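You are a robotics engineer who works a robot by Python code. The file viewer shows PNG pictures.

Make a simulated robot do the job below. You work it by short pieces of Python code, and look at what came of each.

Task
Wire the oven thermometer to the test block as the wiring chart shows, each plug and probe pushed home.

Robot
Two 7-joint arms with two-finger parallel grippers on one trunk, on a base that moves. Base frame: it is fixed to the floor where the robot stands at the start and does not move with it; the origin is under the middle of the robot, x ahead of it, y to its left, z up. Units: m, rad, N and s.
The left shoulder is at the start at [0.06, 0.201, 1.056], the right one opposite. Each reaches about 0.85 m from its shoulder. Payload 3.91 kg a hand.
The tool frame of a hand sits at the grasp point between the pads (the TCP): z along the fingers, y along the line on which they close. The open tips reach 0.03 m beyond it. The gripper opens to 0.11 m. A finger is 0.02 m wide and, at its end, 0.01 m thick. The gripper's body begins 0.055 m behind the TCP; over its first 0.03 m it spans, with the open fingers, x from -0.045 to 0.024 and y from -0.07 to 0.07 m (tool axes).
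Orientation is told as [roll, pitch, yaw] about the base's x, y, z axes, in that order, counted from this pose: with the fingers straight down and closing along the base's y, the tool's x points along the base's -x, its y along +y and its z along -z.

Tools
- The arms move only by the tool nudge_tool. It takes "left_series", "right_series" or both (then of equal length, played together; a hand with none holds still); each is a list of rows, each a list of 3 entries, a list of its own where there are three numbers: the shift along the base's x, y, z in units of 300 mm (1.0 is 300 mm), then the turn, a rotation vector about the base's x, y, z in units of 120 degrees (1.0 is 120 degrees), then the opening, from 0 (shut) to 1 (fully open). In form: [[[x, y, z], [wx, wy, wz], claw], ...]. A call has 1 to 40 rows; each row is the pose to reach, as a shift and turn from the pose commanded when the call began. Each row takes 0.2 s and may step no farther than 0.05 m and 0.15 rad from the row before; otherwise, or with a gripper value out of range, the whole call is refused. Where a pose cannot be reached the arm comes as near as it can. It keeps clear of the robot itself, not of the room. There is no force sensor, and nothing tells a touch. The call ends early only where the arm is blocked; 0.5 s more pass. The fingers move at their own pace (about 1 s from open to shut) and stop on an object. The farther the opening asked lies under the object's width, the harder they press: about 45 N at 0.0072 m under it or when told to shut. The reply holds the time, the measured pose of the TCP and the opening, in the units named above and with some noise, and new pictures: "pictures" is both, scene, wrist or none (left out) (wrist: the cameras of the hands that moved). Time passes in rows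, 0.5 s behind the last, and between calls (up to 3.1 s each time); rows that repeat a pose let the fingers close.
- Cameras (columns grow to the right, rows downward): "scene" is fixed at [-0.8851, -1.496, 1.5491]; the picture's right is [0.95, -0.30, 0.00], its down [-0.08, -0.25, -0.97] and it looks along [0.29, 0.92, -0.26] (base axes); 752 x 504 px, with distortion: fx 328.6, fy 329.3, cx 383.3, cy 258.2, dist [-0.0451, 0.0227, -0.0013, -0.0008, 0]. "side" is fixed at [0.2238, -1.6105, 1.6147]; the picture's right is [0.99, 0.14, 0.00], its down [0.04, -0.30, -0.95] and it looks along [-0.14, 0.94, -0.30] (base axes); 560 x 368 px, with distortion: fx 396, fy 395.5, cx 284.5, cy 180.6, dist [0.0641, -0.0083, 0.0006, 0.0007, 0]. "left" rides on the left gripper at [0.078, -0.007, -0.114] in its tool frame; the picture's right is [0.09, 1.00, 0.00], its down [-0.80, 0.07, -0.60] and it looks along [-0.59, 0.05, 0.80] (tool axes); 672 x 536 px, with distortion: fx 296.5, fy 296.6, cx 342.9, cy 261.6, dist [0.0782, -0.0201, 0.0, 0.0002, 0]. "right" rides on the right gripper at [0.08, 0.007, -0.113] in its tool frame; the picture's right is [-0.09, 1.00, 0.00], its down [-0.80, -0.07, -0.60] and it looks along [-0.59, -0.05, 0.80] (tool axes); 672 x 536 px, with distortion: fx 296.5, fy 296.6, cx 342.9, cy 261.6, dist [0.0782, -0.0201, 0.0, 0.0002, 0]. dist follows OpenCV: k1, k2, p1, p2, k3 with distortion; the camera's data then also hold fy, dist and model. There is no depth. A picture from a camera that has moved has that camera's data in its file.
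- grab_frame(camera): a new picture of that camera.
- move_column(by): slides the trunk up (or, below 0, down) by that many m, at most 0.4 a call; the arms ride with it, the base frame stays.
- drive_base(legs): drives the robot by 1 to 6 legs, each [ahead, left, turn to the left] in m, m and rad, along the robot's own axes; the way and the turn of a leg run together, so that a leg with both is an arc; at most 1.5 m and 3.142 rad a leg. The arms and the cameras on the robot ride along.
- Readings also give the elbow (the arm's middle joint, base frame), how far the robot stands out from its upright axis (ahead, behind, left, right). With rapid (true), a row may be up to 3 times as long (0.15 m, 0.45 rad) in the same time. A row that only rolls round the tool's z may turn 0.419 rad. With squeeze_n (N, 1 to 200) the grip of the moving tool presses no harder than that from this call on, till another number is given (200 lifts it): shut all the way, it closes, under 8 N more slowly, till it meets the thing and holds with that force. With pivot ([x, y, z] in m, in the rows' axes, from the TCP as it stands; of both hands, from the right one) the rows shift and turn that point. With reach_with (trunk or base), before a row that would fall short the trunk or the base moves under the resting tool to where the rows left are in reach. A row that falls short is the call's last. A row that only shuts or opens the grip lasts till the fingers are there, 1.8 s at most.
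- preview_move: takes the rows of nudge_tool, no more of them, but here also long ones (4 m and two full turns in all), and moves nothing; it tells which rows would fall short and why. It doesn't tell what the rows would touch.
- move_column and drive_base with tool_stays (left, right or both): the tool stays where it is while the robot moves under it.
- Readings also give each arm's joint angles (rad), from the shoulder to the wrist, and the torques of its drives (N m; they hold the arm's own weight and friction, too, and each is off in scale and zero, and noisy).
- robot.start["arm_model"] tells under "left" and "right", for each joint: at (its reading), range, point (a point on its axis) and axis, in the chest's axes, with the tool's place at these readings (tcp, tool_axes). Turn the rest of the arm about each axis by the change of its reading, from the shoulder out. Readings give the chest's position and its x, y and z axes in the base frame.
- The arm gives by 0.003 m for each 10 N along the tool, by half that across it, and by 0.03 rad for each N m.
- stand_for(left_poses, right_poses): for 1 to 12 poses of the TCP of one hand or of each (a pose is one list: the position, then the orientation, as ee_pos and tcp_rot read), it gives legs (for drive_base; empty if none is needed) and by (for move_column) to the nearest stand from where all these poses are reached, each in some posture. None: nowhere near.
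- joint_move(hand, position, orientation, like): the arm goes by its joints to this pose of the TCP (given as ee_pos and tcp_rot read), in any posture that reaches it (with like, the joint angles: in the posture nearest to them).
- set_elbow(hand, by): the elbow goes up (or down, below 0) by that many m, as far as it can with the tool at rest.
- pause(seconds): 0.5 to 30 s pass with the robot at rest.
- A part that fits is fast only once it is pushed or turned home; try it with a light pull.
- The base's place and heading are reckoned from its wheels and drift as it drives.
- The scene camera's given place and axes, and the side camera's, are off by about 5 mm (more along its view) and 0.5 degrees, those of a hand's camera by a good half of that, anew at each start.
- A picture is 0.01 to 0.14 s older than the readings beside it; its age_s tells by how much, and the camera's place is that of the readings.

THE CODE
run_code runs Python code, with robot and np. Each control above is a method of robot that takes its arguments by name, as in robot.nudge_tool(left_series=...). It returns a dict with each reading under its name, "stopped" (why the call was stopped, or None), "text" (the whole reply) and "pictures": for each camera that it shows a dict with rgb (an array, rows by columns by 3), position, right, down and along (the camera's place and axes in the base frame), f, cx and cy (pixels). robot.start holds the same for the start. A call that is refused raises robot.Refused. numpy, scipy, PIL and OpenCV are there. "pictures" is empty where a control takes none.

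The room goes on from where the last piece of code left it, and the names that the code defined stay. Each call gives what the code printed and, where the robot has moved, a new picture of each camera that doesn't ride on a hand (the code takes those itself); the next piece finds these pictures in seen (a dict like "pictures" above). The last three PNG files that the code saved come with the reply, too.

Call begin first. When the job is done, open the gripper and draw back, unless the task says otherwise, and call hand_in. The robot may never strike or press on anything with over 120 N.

Request:
begin()

```text
The code runs in /workdir/runs/start0.
t: 0.0
left_ee_pos: [0.4017, 0.1919, 1.1889]
left_tcp_rot: [0.001, 0.002, 0.0]
left_grip_width: 0.1101
left_joint angles: [-0.356, 0.152, -0.007, 1.484, -0.328, 1.627, 0.351]
left_joint torques: [-2.44, -6.18, 2.71, -6.7, 0.02, 0.01, 0.06]
left_elbow: [0.1067, 0.2972, 1.3748]
right_ee_pos: [0.4119, -0.1724, 1.1814]
right_tcp_rot: [0.001, 0.001, -0.002]
right_grip_width: 0.11
right_joint angles: [-0.192, 0.204, 0.236, 1.473, -0.365, 1.616, 0.436]
right_joint torques: [-2.83, -7.61, 2.31, -5.65, -0.05, 0.01, -0.11]
right_elbow: [0.1281, -0.3044, 1.3707]
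trunk travel left (down, up): [-0.5, 0.09]
robot x, y, heading: [-0.0032, -0.0017, 0.0]
stands out: [0.461, 0.287, 0.371, 0.378]
chest position: [0.0024, 0.0001, 1.0559]
chest axes: [[1.0, 0.0, -0.0014], [0.0, 1.0, 0.0], [0.0014, 0.0, 1.0]]
at 0 s; pictures: scene, side
```

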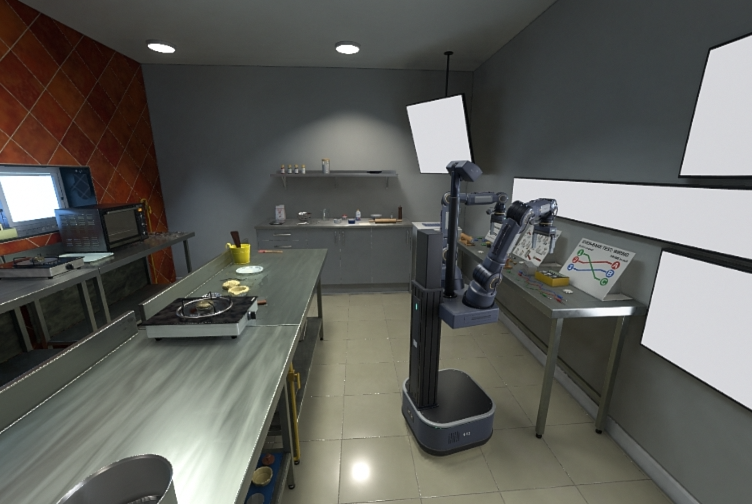

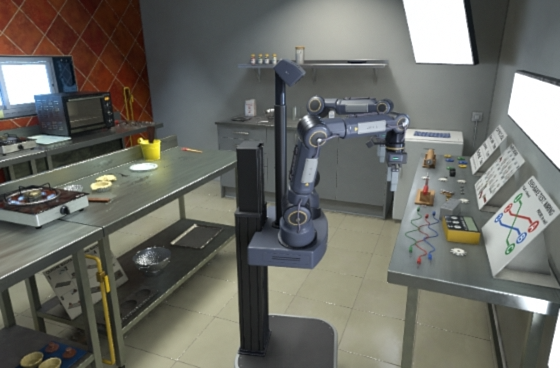

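```python
from PIL import Image
import cv2
def save(p,name,scale=1,crop=None):
    a=p['rgb'] if isinstance(p,dict) else p
    im=Image.fromarray(a)
    if crop: im=im.crop(crop)
    if scale!=1: im=im.resize((int(im.width*scale),int(im.height*scale)),Image.LANCZOS)
    im.save(name)
print(robot.start.keys())
print(robot.start['arm_model'])
l=robot.grab_frame(camera='left'); r=robot.grab_frame(camera='right')
print(l.keys()); print({k:v for k,v in l['pictures']['left'].items() if k!='rgb'})
save(l['pictures']['left'],'l.png',1.5); save(r['pictures']['right'],'r.png',1.5)
save(robot.start['pictures']['side'],'s.png',4,(360,100,560,330))
```

```text
dict_keys(['stopped', 'text', 't', 'left_ee_pos', 'left_tcp_rot', 'left_grip_width', 'left_joint angles', 'left_joint torques', 'left_elbow', 'right_ee_pos', 'right_tcp_rot', 'right_grip_width', 'right_joint angles', 'right_joint torques', 'right_elbow', 'trunk travel left (down, up)', 'robot x, y, heading', 'stands out', 'chest position', 'chest axes', 'pictures', 'arm_model'])
{'left': {'at': [-0.35587, 0.15097, -0.00663, 1.48388, -0.32777, 1.62734, 0.35029], 'range': [[-2.25147, 2.25147], [-1.46608, 2.05949], [-2.56563, 2.56563], [0.03491, 2.6529], [-2.86234, 2.86234], [-2.00713, 2.00713], [-3.00197, 3.00197]], 'point': [[0.0587, 0.1462, -0.1509], [0.0585, 0.2014, 0.0003], [0.0727, 0.2308, 0.0963], [0.1057, 0.2993, 0.3204], [0.1993, 0.2651, 0.3262], [0.3982, 0.1924, 0.3385], [0.3984, 0.1924, 0.2685]], 'axis': [[-0.0013, 0.3429, 0.9394], [0.3488, 0.8805, -0.3209], [-0.1396, -0.2898, -0.9469], [0.3427, 0.883, -0.3208], [-0.9377, 0.3427, -0.0583], [0.3432, 0.9392, 0.0006], [-0.0019, 0.0001, 1.0]], 'slides': [False, False, False, False, False, False, False], 'tcp': [0.3986, 0.1924, 0.1335], 'tool_axes': [[-1.0, 0.0, -0.0019], [0.0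, 1.0, -0.0001], [0.0019, -0.0001, -1.0]]}, 'right': {'at': [-0.19216, 0.20403, 0.2351, 1.47358, -0.36495, 1.6167, 0.4372], 'range': [[-2.25147, 2.25147], [-1.46608, 2.05949], [-2.56563, 2.56563], [0.03491, 2.6529], [-2.86234, 2.86234], [-2.00713, 2.00713], [-3.00197, 3.00197]], 'point': [[0.0587, -0.1462, -0.1509], [0.0585, -0.2014, 0.0003], [0.0785, -0.2318, 0.095], [0.1253, -0.3027, 0.3158], [0.2157, -0.2605, 0.3206], [0.4077, -0.171, 0.3307], [0.4079, -0.171, 0.2607]], 'axis': [[0.0013, 0.3429, -0.9394], [-0.1914, 0.9221, 0.3364], [0.1975, -0.2995, 0.9334], [-0.4101, 0.8396, 0.3562], [0.9054, 0.422, 0.0477], [-0.4225, 0.9064, -0.0004], [0.0019, 0.0004, -1.0]], 'slides': [False, False, False, False, False, False, False], 'tcp': [0.4081, -0.1709, 0.1257], 'tool_axes': [[-1.0, 0.001, -0.0019], [0.001, 1.0, 0.0004], [0.0019, 0.0004, -1.0]]}}
dict_keys(['stopped', 'text', 'taken', 'pictures'])
{'position': array([0.3255, 0.1861, 1.302 ]), 'right': array([-8.760e-02,  9.961e-01, -1.000e-04]), 'down': array([0.8019, 0.0706, 0.5932]), 'along': array([ 0.5909,  0.0518, -0.8051]), 'f': 296.5, 'cx': 342.9, 'cy': 261.6, 'fy': 296.6, 'dist': array([ 0.0782, -0.0201,  0.    ,  0.0002,  0.    ]), 'model': 'radial', 'age_s': 0.04}
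at 0 s; pictures: l.png, r.png, s.png
```

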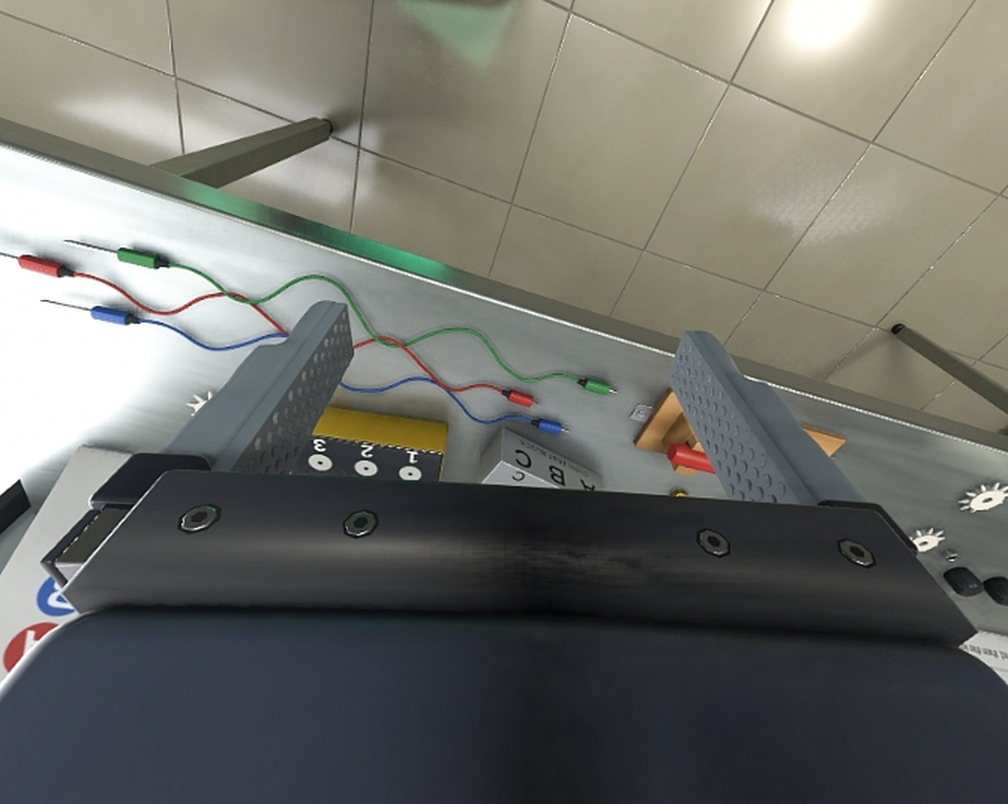

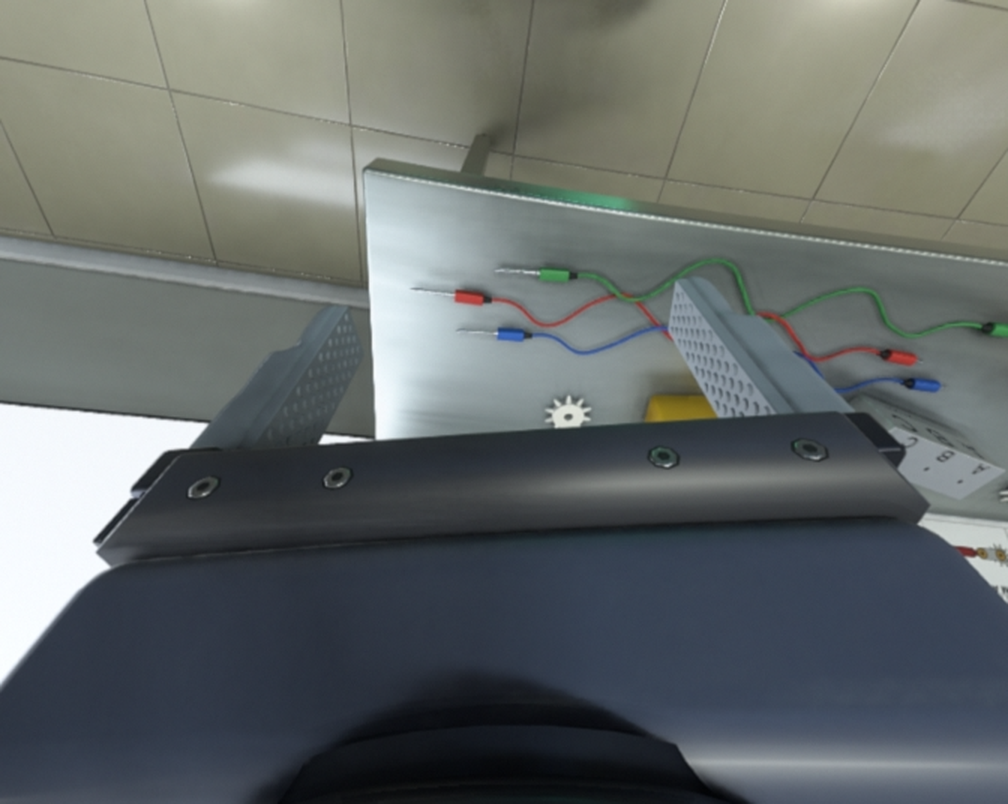

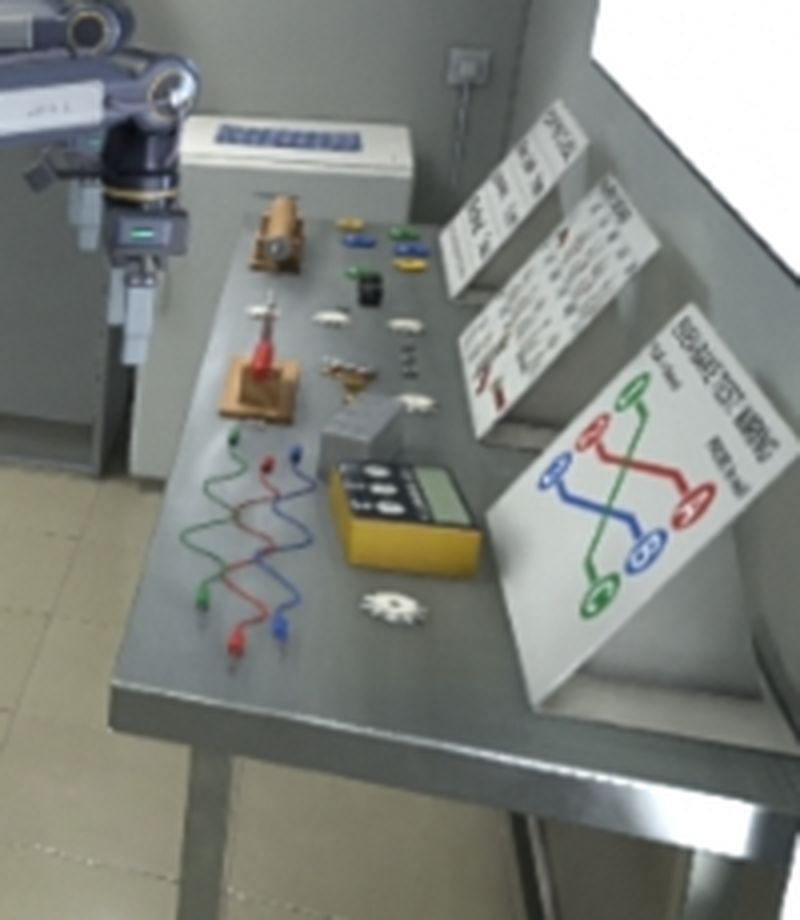

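```python
from scipy.spatial.transform import Rotation as Ro
R0=np.diag([-1.,1,-1])
def rpy2R(r): return Ro.from_euler('xyz',r).as_matrix()@R0
def R2rpy(R): return Ro.from_matrix(R@R0).as_euler('xyz')
def rot(ax,deg):
    v={'x':[1,0,0],'y':[0,1,0],'z':[0,0,1]}.get(ax,None) if isinstance(ax,str) else ax
    v=np.array(v,float); v/=np.linalg.norm(v)
    return Ro.from_rotvec(v*np.radians(deg)).as_matrix()
S={'last':robot.start}
cmd={h:dict(p=np.array(robot.start[h+'_ee_pos'],float),R=rpy2R(robot.start[h+'_tcp_rot']),g=1.0) for h in('left','right')}
def meas(h,r=None):
    r=r or S['last']; return np.array(r[h+'_ee_pos']),rpy2R(r[h+'_tcp_rot'])
def sync(h):
    p,R=meas(h); cmd[h]['p']=p; cmd[h]['R']=R
def mkrows(h,wps,step=0.04,astep=0.13):
    # wps: list of (p,R,g) absolute
    c=cmd[h]; p0,Ra,g0=c['p'],c['R'],c['g']; rows=[]; pp,Rp,gp=p0,Ra,g0
    for (p,R,g) in wps:
        p=pp if p is None else np.array(p,float); R=Rp if R is None else R; g=gp if g is None else g
        rv=Ro.from_matrix(R@Rp.T).as_rotvec()
        n=int(max(1,np.ceil(np.linalg.norm(p-pp)/step-1e-9),np.ceil(np.linalg.norm(rv)/astep-1e-9)))
        for i in range(1,n+1):
            q=pp+(p-pp)*i/n; Q=Ro.from_rotvec(rv*i/n).as_matrix()@Rp
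            rows.append((q,Q,g))
        pp,Rp,gp=p,R,g
    return rows
def enc(h,rows):
    c=cmd[h]
    return [[((q-c['p'])/0.3).tolist(),(Ro.from_matrix(Q@c['R'].T).as_rotvec()/np.radians(120)).tolist(),float(g)] for q,Q,g in rows]
def report(h,r=None):
    r=r or S['last']; p,R=meas(h,r); c=cmd[h]
    print(h,'t',r['t'],'p',np.round(p,4),'err mm',np.round((p-c['p'])*1000,1),'rerr deg',np.round(np.degrees(Ro.from_matrix(R@c['R'].T).as_rotvec()),1),'w',r[h+'_grip_width'],'stop',r['stopped'])
def play(h,rows,quiet=False,**kw):
    while rows:
        ch,rows=rows[:40],rows[40:]
        r=robot.nudge_tool(**{h+'_series':enc(h,ch)},**kw); S['last']=r
        cmd[h].update(p=ch[-1][0],R=ch[-1][1],g=ch[-1][2])
        if r['stopped']:
            print('STOPPED',r['text']); report(h); sync(h); return r
    if not quiet: report(h)
    return r
def go(h,p=None,R=None,g=None,step=0.04,astep=0.13,hold=0,quiet=False,**kw):
    rows=mkrows(h,[(p,R,g)],step,astep); rows+= [rows[-1]]*hold
    return play(h,rows,quiet,**kw)
def prev(h,wps):
    rows=[]; 
    c=cmd[h]; pp,Rp=c['p'],c['R']
    for p,R in wps:
        pp=pp if p is None else np.array(p,float); Rp=Rp if R is None else R
        rows.append((pp,Rp,c['g']))
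    r=robot.preview_move(**{h+'_series':enc(h,rows)}); print(r['text']); return r
PIC={}
def shot(cam,name=None):
    p=robot.grab_frame(camera=cam)['pictures'][cam]
    if name: PIC[name]=p
    return p
def K(p): return np.array([[p['f'],0,p['cx']],[0,p.get('fy',p['f']),p['cy']],[0,0,1.]])
def CR(p):
    M=np.array([p['right'],p['down'],p['along']],float); U,_,V=np.linalg.svd(M); return U@V
def ray(p,u,v):
    x=cv2.undistortPointsIter(np.array([[[u,v]]],float),K(p),np.array(p['dist'],float),None,None,(3,50,1e-9))[0,0]
    d=CR(p).T@np.array([x[0],x[1],1]); return np.array(p['position'],float),d/np.linalg.norm(d)
def proj(p,X):
    X=np.atleast_2d(np.array(X,float)); Xc=(X-np.array(p['position']))@CR(p).T
    return cv2.projectPoints(Xc,np.zeros(3),np.zeros(3),K(p),np.array(p['dist'],float))[0][:,0]
def onz(p,u,v,z):
    o,d=ray(p,u,v); return o+d*(z-o[2])/d[2]
def tri(obs):
    A=np.zeros((3,3));b=np.zeros(3)
    for p,u,v in obs:
        o,d=ray(p,u,v); M=np.eye(3)-np.outer(d,d); A+=M;b+=M@o
    X=np.linalg.solve(A,b)
    return X,[np.round(proj(p,X)[0]-[u,v],1) for p,u,v in obs]
L0=l['pictures']['left'];Rr0=r['pictures']['right']
for nm,a,b in [('gprobe',(138,257),(553,274)),('rprobe',(41,266),(469,297)),('bprobe',(110,315),(511,334)),('rplug',(521,398),(901,357)),('bplug',(550,426),(926,385))]:
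    print(nm,tri([(L0,a[0]/1.5,a[1]/1.5),(Rr0,b[0]/1.5,b[1]/1.5)]))
go('right',[0.42,-0.17,1.22],rot('y',-35)@R0)
p=shot('right','r1'); save(p['rgb'][::-1,::-1].copy(),'r.png',1.5)
```

```text
gprobe (array([ 0.50243039, -0.14252912,  0.8854904 ]), [array([-0.7, -4. ]), array([0.4, 3.8])])
rprobe (array([ 0.51712926, -0.22485732,  0.89025812]), [array([-1. , -4.6]), array([0.6, 4.2])])
bprobe (array([ 0.56223768, -0.18807572,  0.88899213]), [array([-0.4, -4.4]), array([0.5, 4.1])])
rplug (array([0.63730965, 0.22159697, 0.87595964]), [array([ 0.1, -3.8]), array([0.5, 4.2])])
bplug (array([0.6769013 , 0.26160928, 0.87687667]), [array([ 0.1, -3.7]), array([0.8, 4.1])])
right t 2.1 p [ 0.4183 -0.1697  1.2183] err mm [-1.7  0.3 -1.7] rerr deg [-0.3  0.1  0.3] w 0.11 stop None
at 2 s; pictures: scene, side, r.png
```

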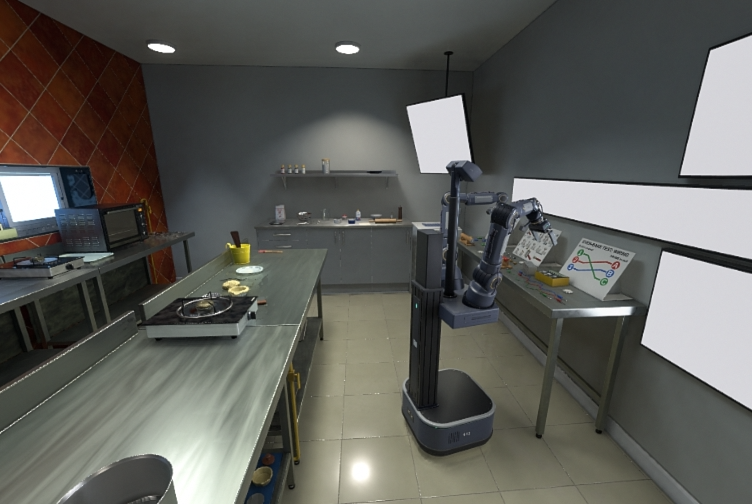

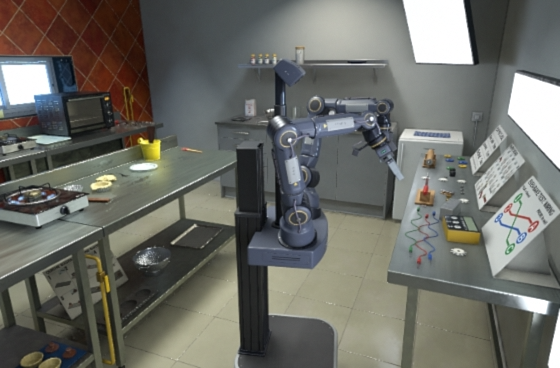

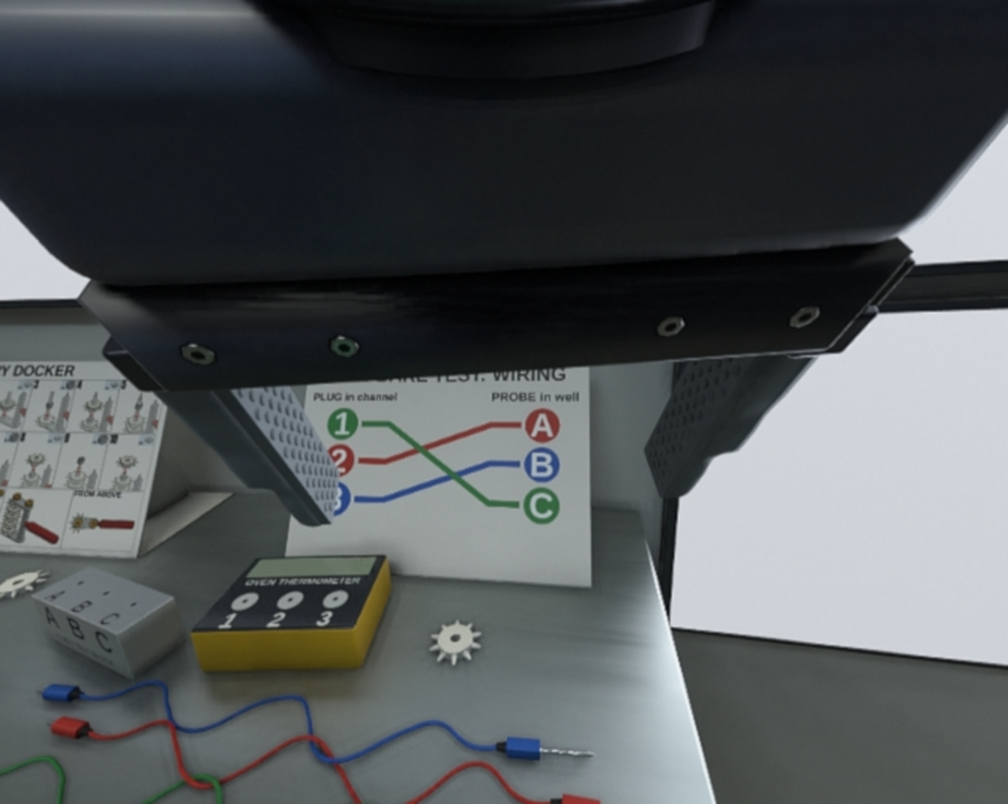

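```python
for u,v in [(366,170),(700,222),(1000,262),(376,430)]:
    print(onz(Rr0,u/1.5,v/1.5,0.87))
for u,v in [(5,143),(500,310),(1000,462)]:
    print(onz(L0,u/1.5,v/1.5,0.87))
def up(p,name,scale=1.5,crop=None):
    save(p['rgb'][::-1,::-1].copy(),name,scale,crop)
go('right',[0.56,-0.08,1.10],rot('y',-8)@R0)
p=shot('right','r2'); save(p,'r.png',2,(0,0,672,340))
go('left',[0.62,0.22,1.10],rot('y',-8)@R0)
p=shot('left','l2'); save(p,'l.png',2,(0,0,672,340))
```

```text
[ 0.39923897 -0.29705587  0.87      ]
[ 0.46769413 -0.00840153  0.87      ]
[0.53434639 0.26659372 0.87      ]
[ 0.6861338  -0.36978194  0.87      ]
[ 0.42794611 -0.22106518  0.87      ]
[0.53597283 0.18928493 0.87      ]
[0.69806887 0.84024546 0.87      ]
right t 4.4 p [ 0.5588 -0.0803  1.0982] err mm [-1.2 -0.3 -1.8] rerr deg [-0.1 -0.3  0.2] w 0.11 stop None
left t 6.7 p [0.6177 0.2214 1.0992] err mm [-2.3  1.4 -0.8] rerr deg [-0.2 -0.1 -0. ] w 0.1101 stop None
at 7 s; pictures: scene, side, r.png, l.png
```

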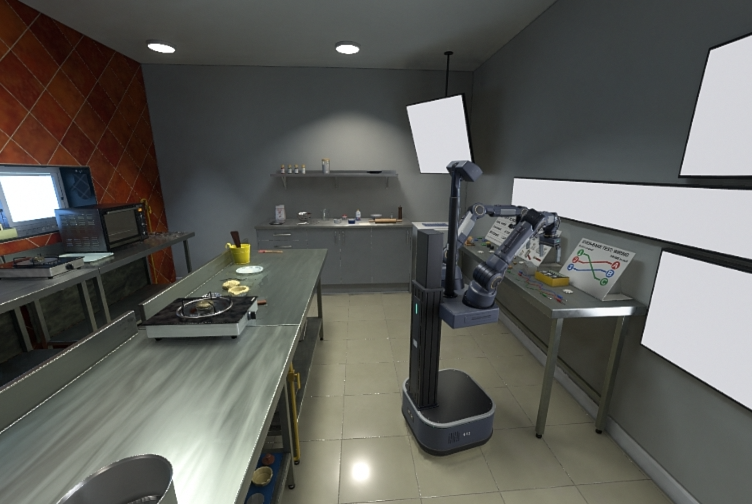

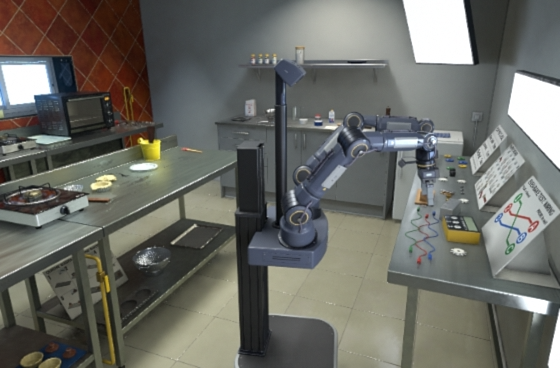

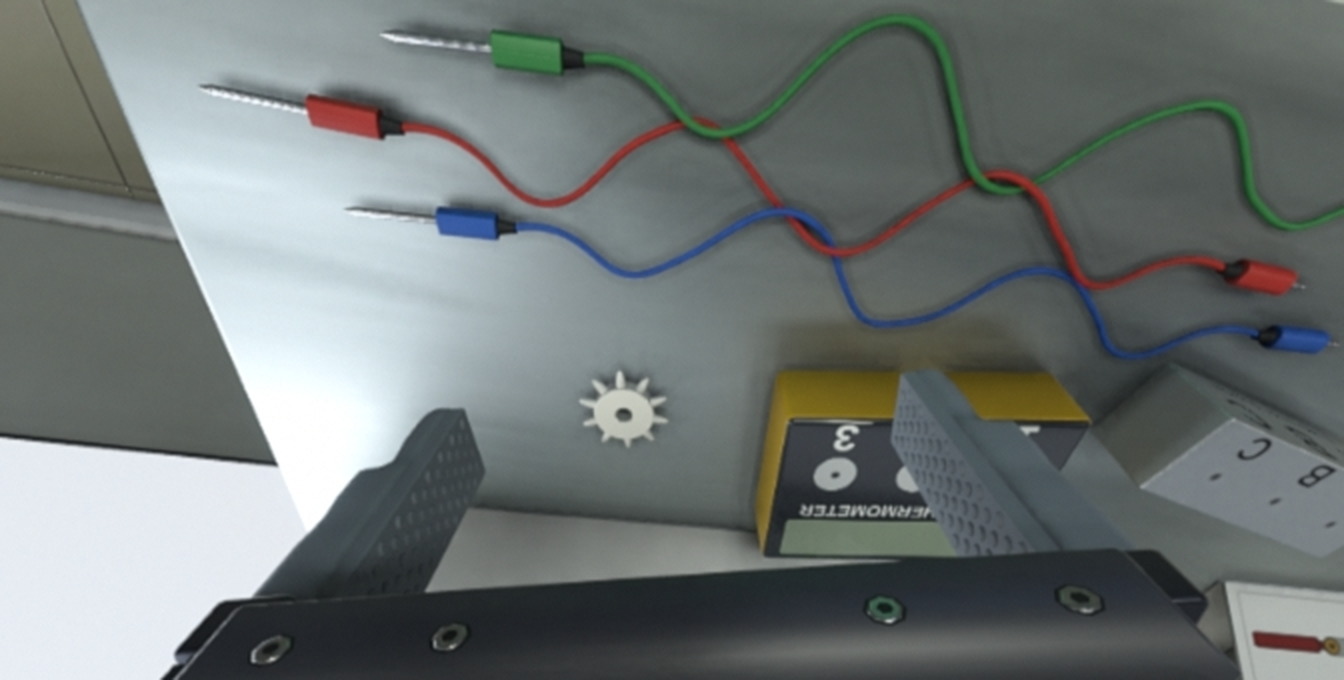

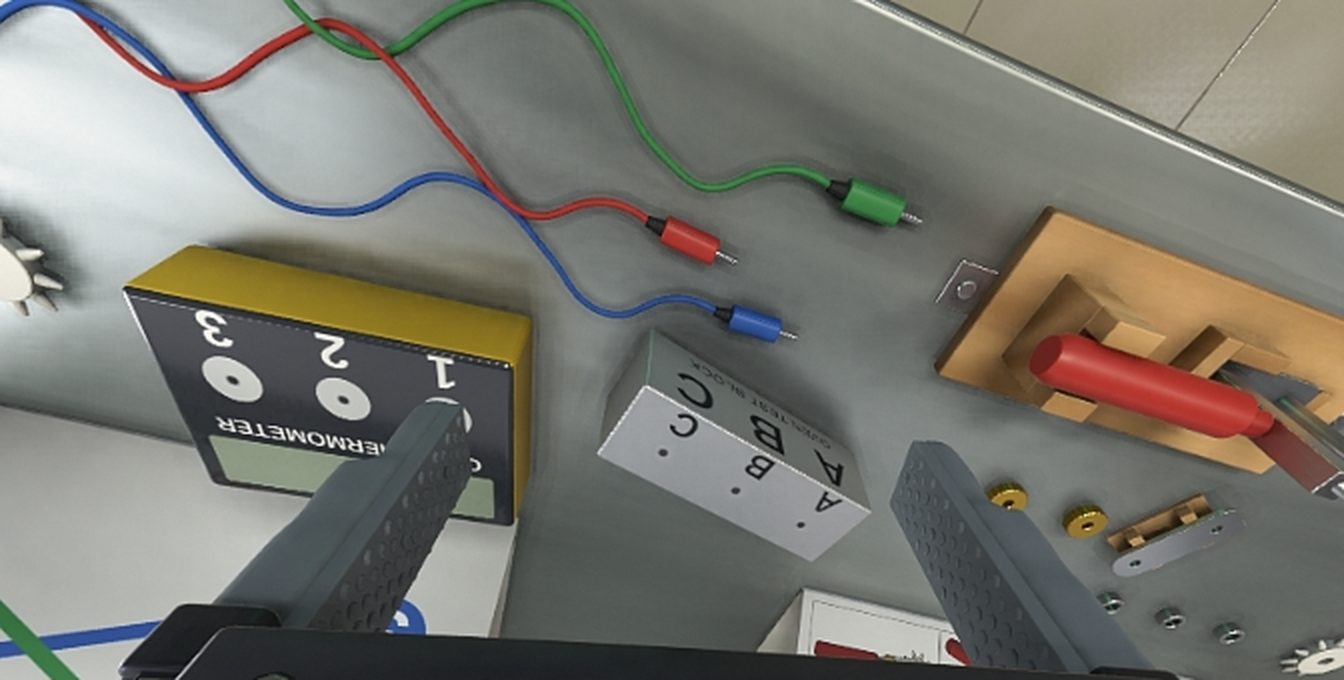

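```python
go('right',[0.41,-0.18,1.18],R0)
go('left',[0.41,0.19,1.18],R0)
r=robot.drive_base(legs=[[0,0,-0.236],[0.11,0.2,0]]); S['last']=r; print(r['text'])
sync('left');sync('right')
```

```text
right t 8.9 p [ 0.4108 -0.1772  1.1786] err mm [ 0.8  2.8 -1.4] rerr deg [-0.1  0.1 -0.1] w 0.11 stop None
left t 10.7 p [0.4088 0.1884 1.1787] err mm [-1.2 -1.6 -1.3] rerr deg [-0.1 -0.3 -0.1] w 0.1101 stop None
t: 13.6
left_ee_pos: [0.5924, 0.2538, 1.1791]
left_tcp_rot: [-0.003, -0.006, -0.235]
left_grip_width: 0.1101
left_joint angles: [-0.363, 0.169, -0.021, 1.491, -0.325, 1.595, 0.353]
left_joint torques: [-2.43, -6.59, 2.69, -6.77, 0.05, -0.03, 0.05]
left_elbow: [0.3285, 0.4289, 1.3743]
right_ee_pos: [0.5069, -0.1028, 1.1793]
right_tcp_rot: [-0.001, 0.0, -0.237]
right_grip_width: 0.11
right_joint angles: [-0.154, 0.194, 0.262, 1.484, -0.372, 1.614, 0.424]
right_joint torques: [-2.82, -7.75, 2.41, -5.73, -0.07, 0.06, -0.1]
right_elbow: [0.1976, -0.1572, 1.3707]
trunk travel left (down, up): [-0.5, 0.09]
robot x, y, heading: [0.1512, 0.166, -0.235]
stands out: [0.46, 0.287, 0.369, 0.38]
chest position: [0.1513, 0.168, 1.0562]
chest axes: [[0.9721, -0.2347, -0.0016], [0.2347, 0.9721, -0.0002], [0.0016, -0.0002, 1.0]]
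at 14 s; pictures: scene, side
```

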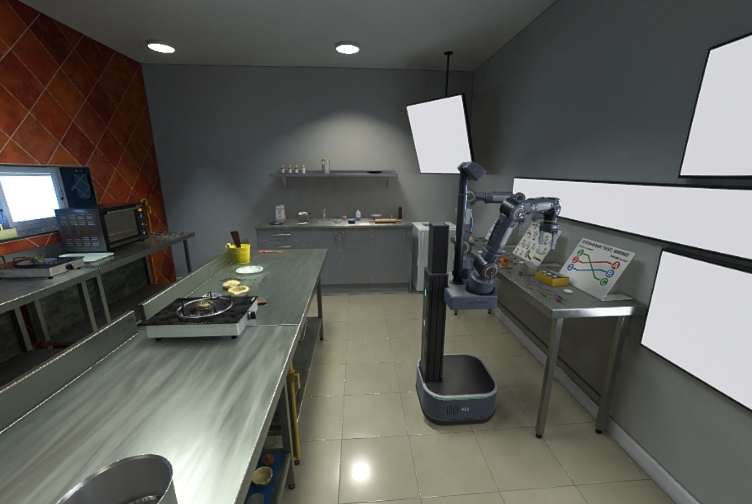

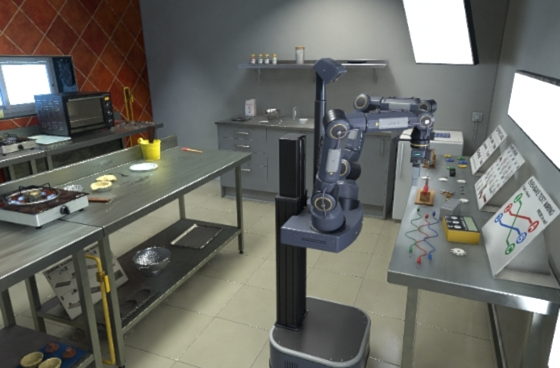

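```python
CAM={'left':np.array([0.078,-0.007,-0.114]),'right':np.array([0.08,0.007,-0.113])}
def HR(yaw,pitch,roll=0): return rot('z',yaw)@rot('y',pitch)@rot('x',roll)@R0
def lookpose(h,T,R,D,ang=12):
    v=np.array([-np.sin(np.radians(ang)),0,np.cos(np.radians(ang))])
    return np.array(T)-D*R@v-R@CAM[h]
def shotn(cam,name=None,n=4):
    ps=[shot(cam) for i in range(n)]
    p=dict(ps[-1])
    for k in('position','right','down','along'): p[k]=np.mean([q[k] for q in ps],0)
    p['rgb']=np.clip(np.mean([q['rgb'].astype(float) for q in ps],0)+.5,0,255).astype(np.uint8)
    p['cam']=cam; p['sd']=[np.std([q[k] for q in ps],0) for k in('position','along')]
    if name: PIC[name]=p
    return p
go('right',[0.44,-0.17,1.18],None)
T=[0.73,0.14,0.92]
views=[(-13,-5,0,0.24),(25,-15,0,0.24),(-55,-15,0,0.24),(-13,-35,0,0.25)]
for i,(y,pt,ro,D) in enumerate(views):
    R=HR(y,pt,ro); P=lookpose('left',T,R,D); print(np.round(P,3))
    go('left',P,R,hold=1); p=shotn('left',f'cl{i}'); print(p['sd'])
def grid(names,fn,crop=(0,0,672,330),cols=2,scale=1):
    ims=[Image.fromarray(PIC[n]['rgb']).crop(crop) for n in names]; w,h=ims[0].size
    G=Image.new('RGB',(w*cols,h*((len(ims)+cols-1)//cols)))
    for i,im in enumerate(ims): G.paste(im,((i%cols)*w,(i//cols)*h))
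    if scale!=1: G=G.resize((int(G.width*scale),int(G.height*scale)),Image.LANCZOS)
    G.save(fn)
grid([f'cl{i}' for i in range(4)],'g.png')
```

```text
right t 14.7 p [ 0.4379 -0.1694  1.1783] err mm [-2.1  0.6 -1.7] rerr deg [ 0.  -0.1  0.1] w 0.11 stop None
[0.749 0.143 1.043]
left t 17.0 p [0.7479 0.1445 1.0435] err mm [-0.7  1.6  0.8] rerr deg [ 0.1 -0.1 -0.2] w 0.1101 stop None
[array([0., 0., 0.]), array([0., 0., 0.])]
[0.723 0.145 1.044]
left t 18.9 p [0.7244 0.1461 1.0453] err mm [1.1 1.5 1.4] rerr deg [ 0.   0.1 -0. ] w 0.1101 stop None
[array([0., 0., 0.]), array([0., 0., 0.])]
[0.733 0.147 1.044]
left t 21.7 p [0.7319 0.1496 1.0444] err mm [-1.5  2.2  0.5] rerr deg [ 0.   0.1 -0.1] w 0.1101 stop None
[array([0., 0., 0.]), array([0., 0., 0.])]
[0.679 0.159 1.042]
left t 23.7 p [0.6808 0.1597 1.0421] err mm [1.4 0.8 0.2] rerr deg [ 0.1  0.  -0.1] w 0.1101 stop None
[array([0., 0., 0.]), array([0., 0., 0.])]
at 24 s; pictures: scene, side, g.png
```

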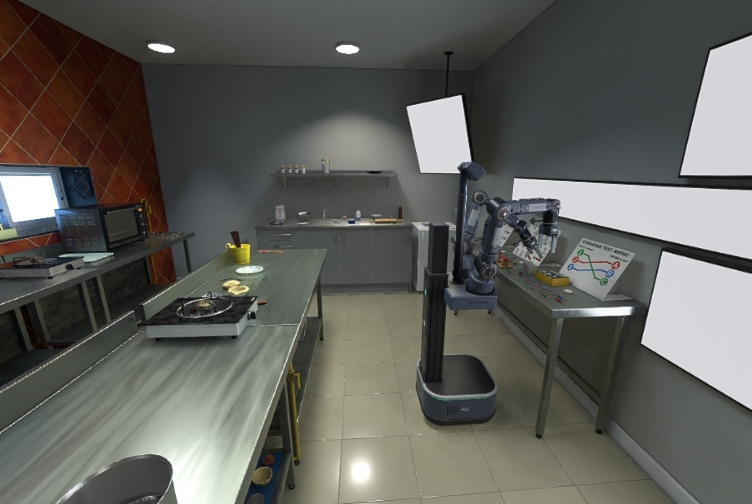

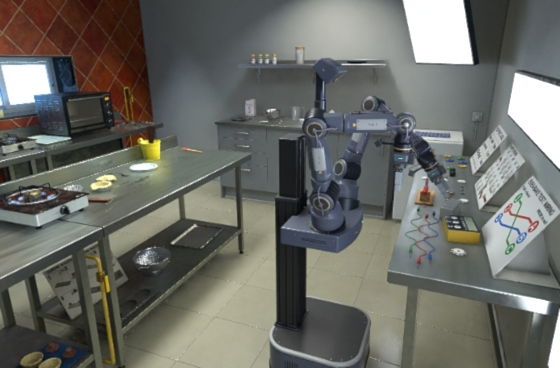

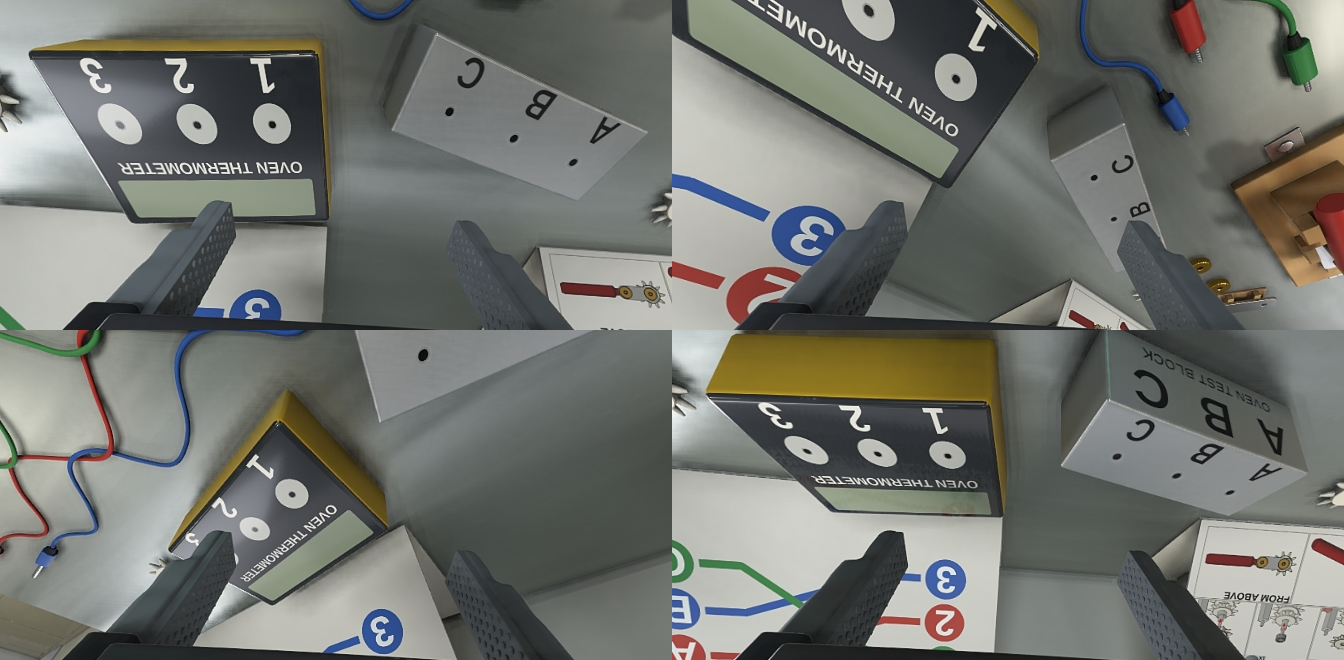

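```python
Ps=[];Cs=[]
for i in range(6):
    r=robot.pause(seconds=0.5); S['last']=r; p=shot('left')
    P,R=meas('left')
    print(r['t'],r['left_ee_pos'],r['left_tcp_rot'],p['position'],p['along'],np.round(R.T@(p['position']-P),4))
print(r['left_joint angles'])
c=PIC
init={'cl0':{'1':(272,124),'2':(197,124),'3':(120,124),'C':(449,112),'B':(514,138),'A':(573,162)},
'cl1':{'1':(284,78),'2':(196,11),'C':(422,177),'B':(442,218)},
'cl2':{'1':(291,163),'2':(255,198),'C':(423,25)},
'cl3':{'1':(275,124),'2':(205,122),'3':(135,120),'C':(445,126),'B':(504,145),'A':(558,162)}}
def blob(p,u,v,rad=7,it=3):
    g=cv2.cvtColor(p['rgb'],cv2.COLOR_RGB2GRAY).astype(float)
    for _ in range(it):
        u0,v0=int(round(u)),int(round(v)); R_=int(rad)+2
        yy,xx=np.mgrid[max(0,v0-R_):min(g.shape[0],v0+R_+1),max(0,u0-R_):min(g.shape[1],u0+R_+1)]
        w=g[yy,xx]; d=np.hypot(xx-u,yy-v)
        bg=np.median(w[(d>rad-1.5)&(d<=rad+0.5)]); mn=w[d<=rad].min()
        ww=np.clip((bg-w)/(bg-mn)-0.2,0,0.6)*(d<=rad)
        u,v=(ww*xx).sum()/ww.sum(),(ww*yy).sum()/ww.sum()
    return u,v
OBS={n:{k:blob(PIC[n],*uv) for k,uv in d.items()} for n,d in init.items()}
X={}
for k in '123ABC':
    X[k],e=tri([(PIC[n],*OBS[n][k]) for n in OBS if k in OBS[n]]); print(k,np.round(X[k],4),e)
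```

```text
24.2 [0.6807, 0.1595, 1.0421] [0.0, -0.608, -0.232] [0.5532 0.1829 1.0913] [ 0.9324 -0.1664 -0.3208] [ 0.0782 -0.0065 -0.1143]
24.7 [0.6807, 0.1595, 1.0421] [0.0, -0.608, -0.232] [0.5532 0.1829 1.0913] [ 0.9323 -0.1664 -0.3209] [ 0.0782 -0.0065 -0.1143]
25.2 [0.6807, 0.1595, 1.0421] [0.0, -0.608, -0.232] [0.5532 0.1829 1.0913] [ 0.9323 -0.1664 -0.3209] [ 0.0782 -0.0065 -0.1143]
25.7 [0.6807, 0.1595, 1.0421] [0.0, -0.608, -0.232] [0.5532 0.1829 1.0913] [ 0.9323 -0.1664 -0.3209] [ 0.0782 -0.0065 -0.1143]
26.2 [0.6807, 0.1595, 1.0421] [0.0, -0.608, -0.232] [0.5532 0.1829 1.0913] [ 0.9323 -0.1664 -0.3209] [ 0.0782 -0.0065 -0.1143]
26.7 [0.6807, 0.1595, 1.0421] [0.0, -0.608, -0.232] [0.5532 0.1829 1.0913] [ 0.9323 -0.1664 -0.3209] [ 0.0782 -0.0065 -0.1143]
[-0.614, 0.382, -0.297, 1.892, -0.822, 0.531, 0.908]
1 [0.7206 0.0979 0.9287] [array([-0.5, -1.4]), array([-1. , -0.7]), array([ 0.7, -0.3]), array([0.6, 1. ])]
2 [0.7144 0.0467 0.9289] [array([-0.5, -1.5]), array([-1.8, -1. ]), array([ 0.5, -0.3]), array([1., 1.])]
3 [ 0.7097 -0.0073  0.9263] [array([-0.8, -0.1]), array([ 0.7, -0. ])]
A [0.7797 0.3089 0.9316] [array([ 0.2, -0. ]), array([-0.2, -0.1])]
B [0.7545 0.2634 0.932 ] [array([ 0.4, -0.5]), array([-0.5, -0. ]), array([0.1, 0.2])]
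C [0.7287 0.2172 0.9336] [array([-0.2, -1.5]), array([-0.2, -0.4]), array([ 1.8, -0.8]), array([-0.6,  1.1])]
at 27 s; pictures: scene, side
```

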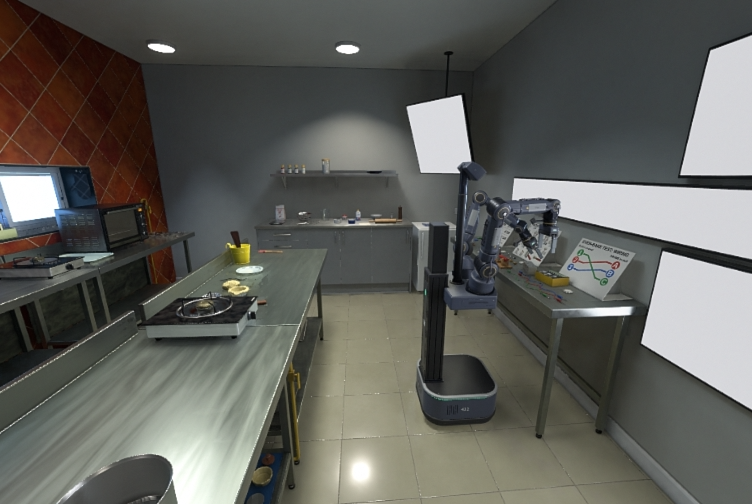

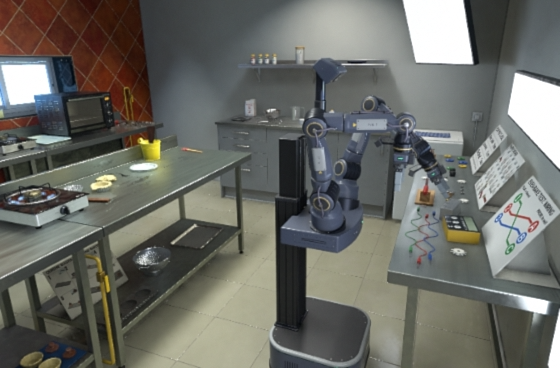

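```python
def shotn(cam,name=None):
    p=dict(shot(cam)); p['cam']=cam; p['raw']=(np.array(p['position']),CR(p))
    if cam in cmd: p['tool']=meas(cam)
    if name: PIC[name]=p
    return p
for n in init: PIC[n]['raw']=(np.array(PIC[n]['position']),CR(PIC[n]))
def doviews(h,views,pre,i0):
    for i,(T,y,pt,ro,D,ang) in enumerate(views):
        R=HR(y,pt,ro); P=lookpose(h,T,R,D,ang); print(np.round(P,3))
        assert P[2]>1.0
        go(h,P,R,hold=2); shotn(h,f'{pre}{i0+i}')
Tb=[0.755,0.263,0.93];Tt=[0.715,0.047,0.93];Tm=[0.725,0.155,0.93]
doviews('left',[(Tb,-30,-45,0,0.19,12),(Tb,20,-20,0,0.19,18),(Tb,-60,0,0,0.2,14),(Tm,-13,0,0,0.32,16),(Tt,-13,-45,0,0.19,12),(Tt,-45,-10,0,0.2,14),(Tt,10,-10,0,0.2,18)],'cl',4)
grid([f'cl{i}' for i in range(4,11)],'g.png')
go('left',[0.56,0.36,1.17],HR(-13,0))
```

```text
[0.738 0.281 1.008]
left t 28.1 p [0.7382 0.2814 1.0072] err mm [ 0.1  0.5 -0.8] rerr deg [ 0.2  0.  -0.2] w 0.1101 stop None
[0.748 0.268 0.999]
Traceback (most recent call last):
  File "code7", line 14, in <module>
    doviews('left',[(Tb,-30,-45,0,0.19,12),(Tb,20,-20,0,0.19,18),(Tb,-60,0,0,0.2,14),(Tm,-13,0,0,0.32,16),(Tt,-13,-45,0,0.19,12),(Tt,-45,-10,0,0.2,14),(Tt,10,-10,0,0.2,18)],'cl',4)
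    ~~~~~~~^^^^^^^^^^^^^^^^^^^^^^^^^^^^^^^^^^^^^^^^^^^^^^^^^^^^^^^^^^^^^^^^^^^^^^^^^^^^^^^^^^^^^^^^^^^^^^^^^^^^^^^^^^^^^^^^^^^^^^^^^^^^^^^^^^^^^^^^^^^^^^^^^^^^^^^^^^^^^^^^^^^^^^^^^
  File "code7", line 11, in doviews
    assert P[2]>1.0
           ^^^^^^^^
AssertionError
at 28 s; pictures: scene, side
```

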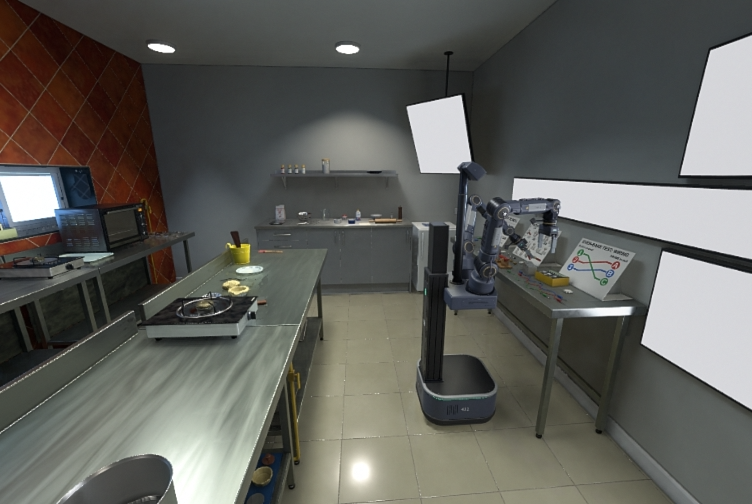

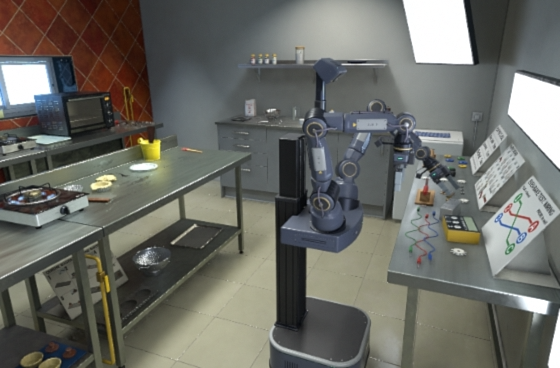

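```python
go('right',[0.62,-0.02,1.12],HR(-5,-10))
doviews('right',[(Tt,-5,-5,0,0.2,16),(Tt,-40,-20,0,0.2,14),(Tt,35,-20,0,0.2,14),(Tt,0,-45,0,0.19,12),(Tm,-13,0,0,0.32,16),(Tm,20,-30,0,0.25,14),(Tb,-20,-10,0,0.2,16),(Tb,45,-30,0,0.22,14),(Tb,0,-45,0,0.2,14)],'cr',0)
grid([f'cr{i}' for i in range(9)],'g.png')
go('right',[0.55,0.0,1.15],HR(-13,0))
```

```text
right t 30.7 p [ 0.622  -0.0217  1.1183] err mm [ 2.  -1.7 -1.7] rerr deg [-0.1  0.2 -0.1] w 0.11 stop None
[0.732 0.038 1.011]
right t 32.5 p [0.7357 0.0391 1.0107] err mm [ 3.5  0.6 -0.4] rerr deg [-0.   0.2 -0.1] w 0.11 stop None
[0.712 0.04  1.017]
right t 34.1 p [0.712  0.041  1.0163] err mm [-0.   0.6 -0.7] rerr deg [ 0.  -0.2 -0.1] w 0.11 stop None
[0.721 0.042 1.017]
right t 36.8 p [0.7216 0.0429 1.0163] err mm [ 1.   0.5 -0.7] rerr deg [-0.   0.1  0.3] w 0.11 stop None
[0.692 0.04  1.01 ]
right t 38.7 p [0.6936 0.0408 1.0093] err mm [ 1.5  0.8 -0.8] rerr deg [0.1 0.1 0.2] w 0.11 stop None
[0.715 0.15  1.125]
right t 41.4 p [0.7166 0.151  1.1252] err mm [1.2 1.  0.6] rerr deg [-0.2 -0.2  0.1] w 0.11 stop None
[0.682 0.132 1.052]
right t 44.0 p [0.6816 0.1324 1.0519] err mm [-0.8  0.4 -0.1] rerr deg [-0.1  0.1 -0.1] w 0.11 stop None
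[0.763 0.253 1.012]
STOPPED t: 45.4
left_ee_pos: [0.7533, 0.3112, 1.0002]
left_tcp_rot: [0.052, -0.776, -0.481]
left_grip_width: 0.109
left_joint angles: [0.321, 0.347, 0.159, 1.911, -0.449, 0.115, -0.133]
left_joint torques: [-8.03, -10.34, 8.65, -4.08, 0.42, -1.12, 0.15]
left_elbow: [0.3951, 0.4603, 1.3424]
right_ee_pos: [0.7169, 0.186, 1.0383]
right_tcp_rot: [0.014, -0.279, 0.005]
right_grip_width: 0.1091
right_joint angles: [-0.658, 1.014, 0.133, 0.976, -0.534, 1.18, 0.649]
right_joint torques: [-8.65, -13.15, 4.5, -6.16, 0.77, -2.13, 0.06]
right_elbow: [0.4035, 0.0049, 1.2824]
right joints allow a turn about the tool's z of: [2.793, -3.84]
trunk travel left (down, up): [-0.5, 0.09]
robot x, y, heading: [0.151, 0.1658, -0.235]
stands out: [0.593, 0.287, 0.412, 0.298]
chest position: [0.1515, 0.1668, 1.0561]
chest axes: [[0.9721, -0.2345, -0.0015], [0.2345, 0.9721, -0.0003], [0.0016, -0.0001, 1.0]]
stopped in row 5 (left hand): the arm was blocked; the commanded pose is now the measured one
right t 45.4 p [0.7169 0.186  1.0383] err mm [-45.8 -66.8  25.9] rerr deg [-0.3 -6.1 20.4] w 0.1091 stop stopped in row 5 (left hand): the arm was blocked; the commanded pose is now the measured one
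[0.741 0.239 1.03 ]
right t 47.5 p [0.7518 0.2172 1.0323] err mm [ 11.  -21.7   1.9] rerr deg [-2.5 -0.6 -0.3] w 0.1054 stop None
[0.72  0.256 1.01 ]
STOPPED t: 48.5
left_ee_pos: [0.7502, 0.3291, 0.9916]
left_tcp_rot: [0.081, -0.763, -0.561]
left_grip_width: 0.0979
left_joint angles: [0.552, 0.361, 0.363, 1.911, -0.428, 0.141, -0.29]
left_joint torques: [-6.34, -11.73, 8.13, -5.35, 0.41, -1.55, 0.33]
left_elbow: [0.3938, 0.4887, 1.3302]
right_ee_pos: [0.7463, 0.2146, 1.0314]
right_tcp_rot: [-0.066, -0.544, 0.673]
right_grip_width: 0.109
right_joint angles: [-0.529, 0.991, 0.29, 1.115, -0.614, 0.796, 0.072]
right_joint torques: [-9.61, -13.72, 5.6, -3.9, 0.81, -1.13, 0.01]
right_elbow: [0.414, -0.0316, 1.2782]
right joints allow a turn about the tool's z of: [3.665, -3.316]
trunk travel left (down, up): [-0.5, 0.09]
robot x, y, heading: [0.1511, 0.166, -0.235]
stands out: [0.634, 0.287, 0.439, 0.295]
chest position: [0.1533, 0.1682, 1.0558]
chest axes: [[0.972, -0.2348, -0.0023], [0.2348, 0.972, -0.0011], [0.0025, 0.0006, 1.0]]
stopped in row 3 (left hand): the arm was blocked; the commanded pose is now the measured one
right t 48.5 p [0.7463 0.2146 1.0314] err mm [ 26.3 -41.4  21.7] rerr deg [-7.5 12.3 36. ] w 0.109 stop stopped in row 3 (left hand): the arm was blocked; the commanded pose is now the measured one
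right t 50.6 p [0.5471 0.0039 1.15  ] err mm [-2.9  3.9  0. ] rerr deg [-0.2 -0.5 -0.8] w 0.11 stop None
at 51 s; pictures: scene, side, g.png
```

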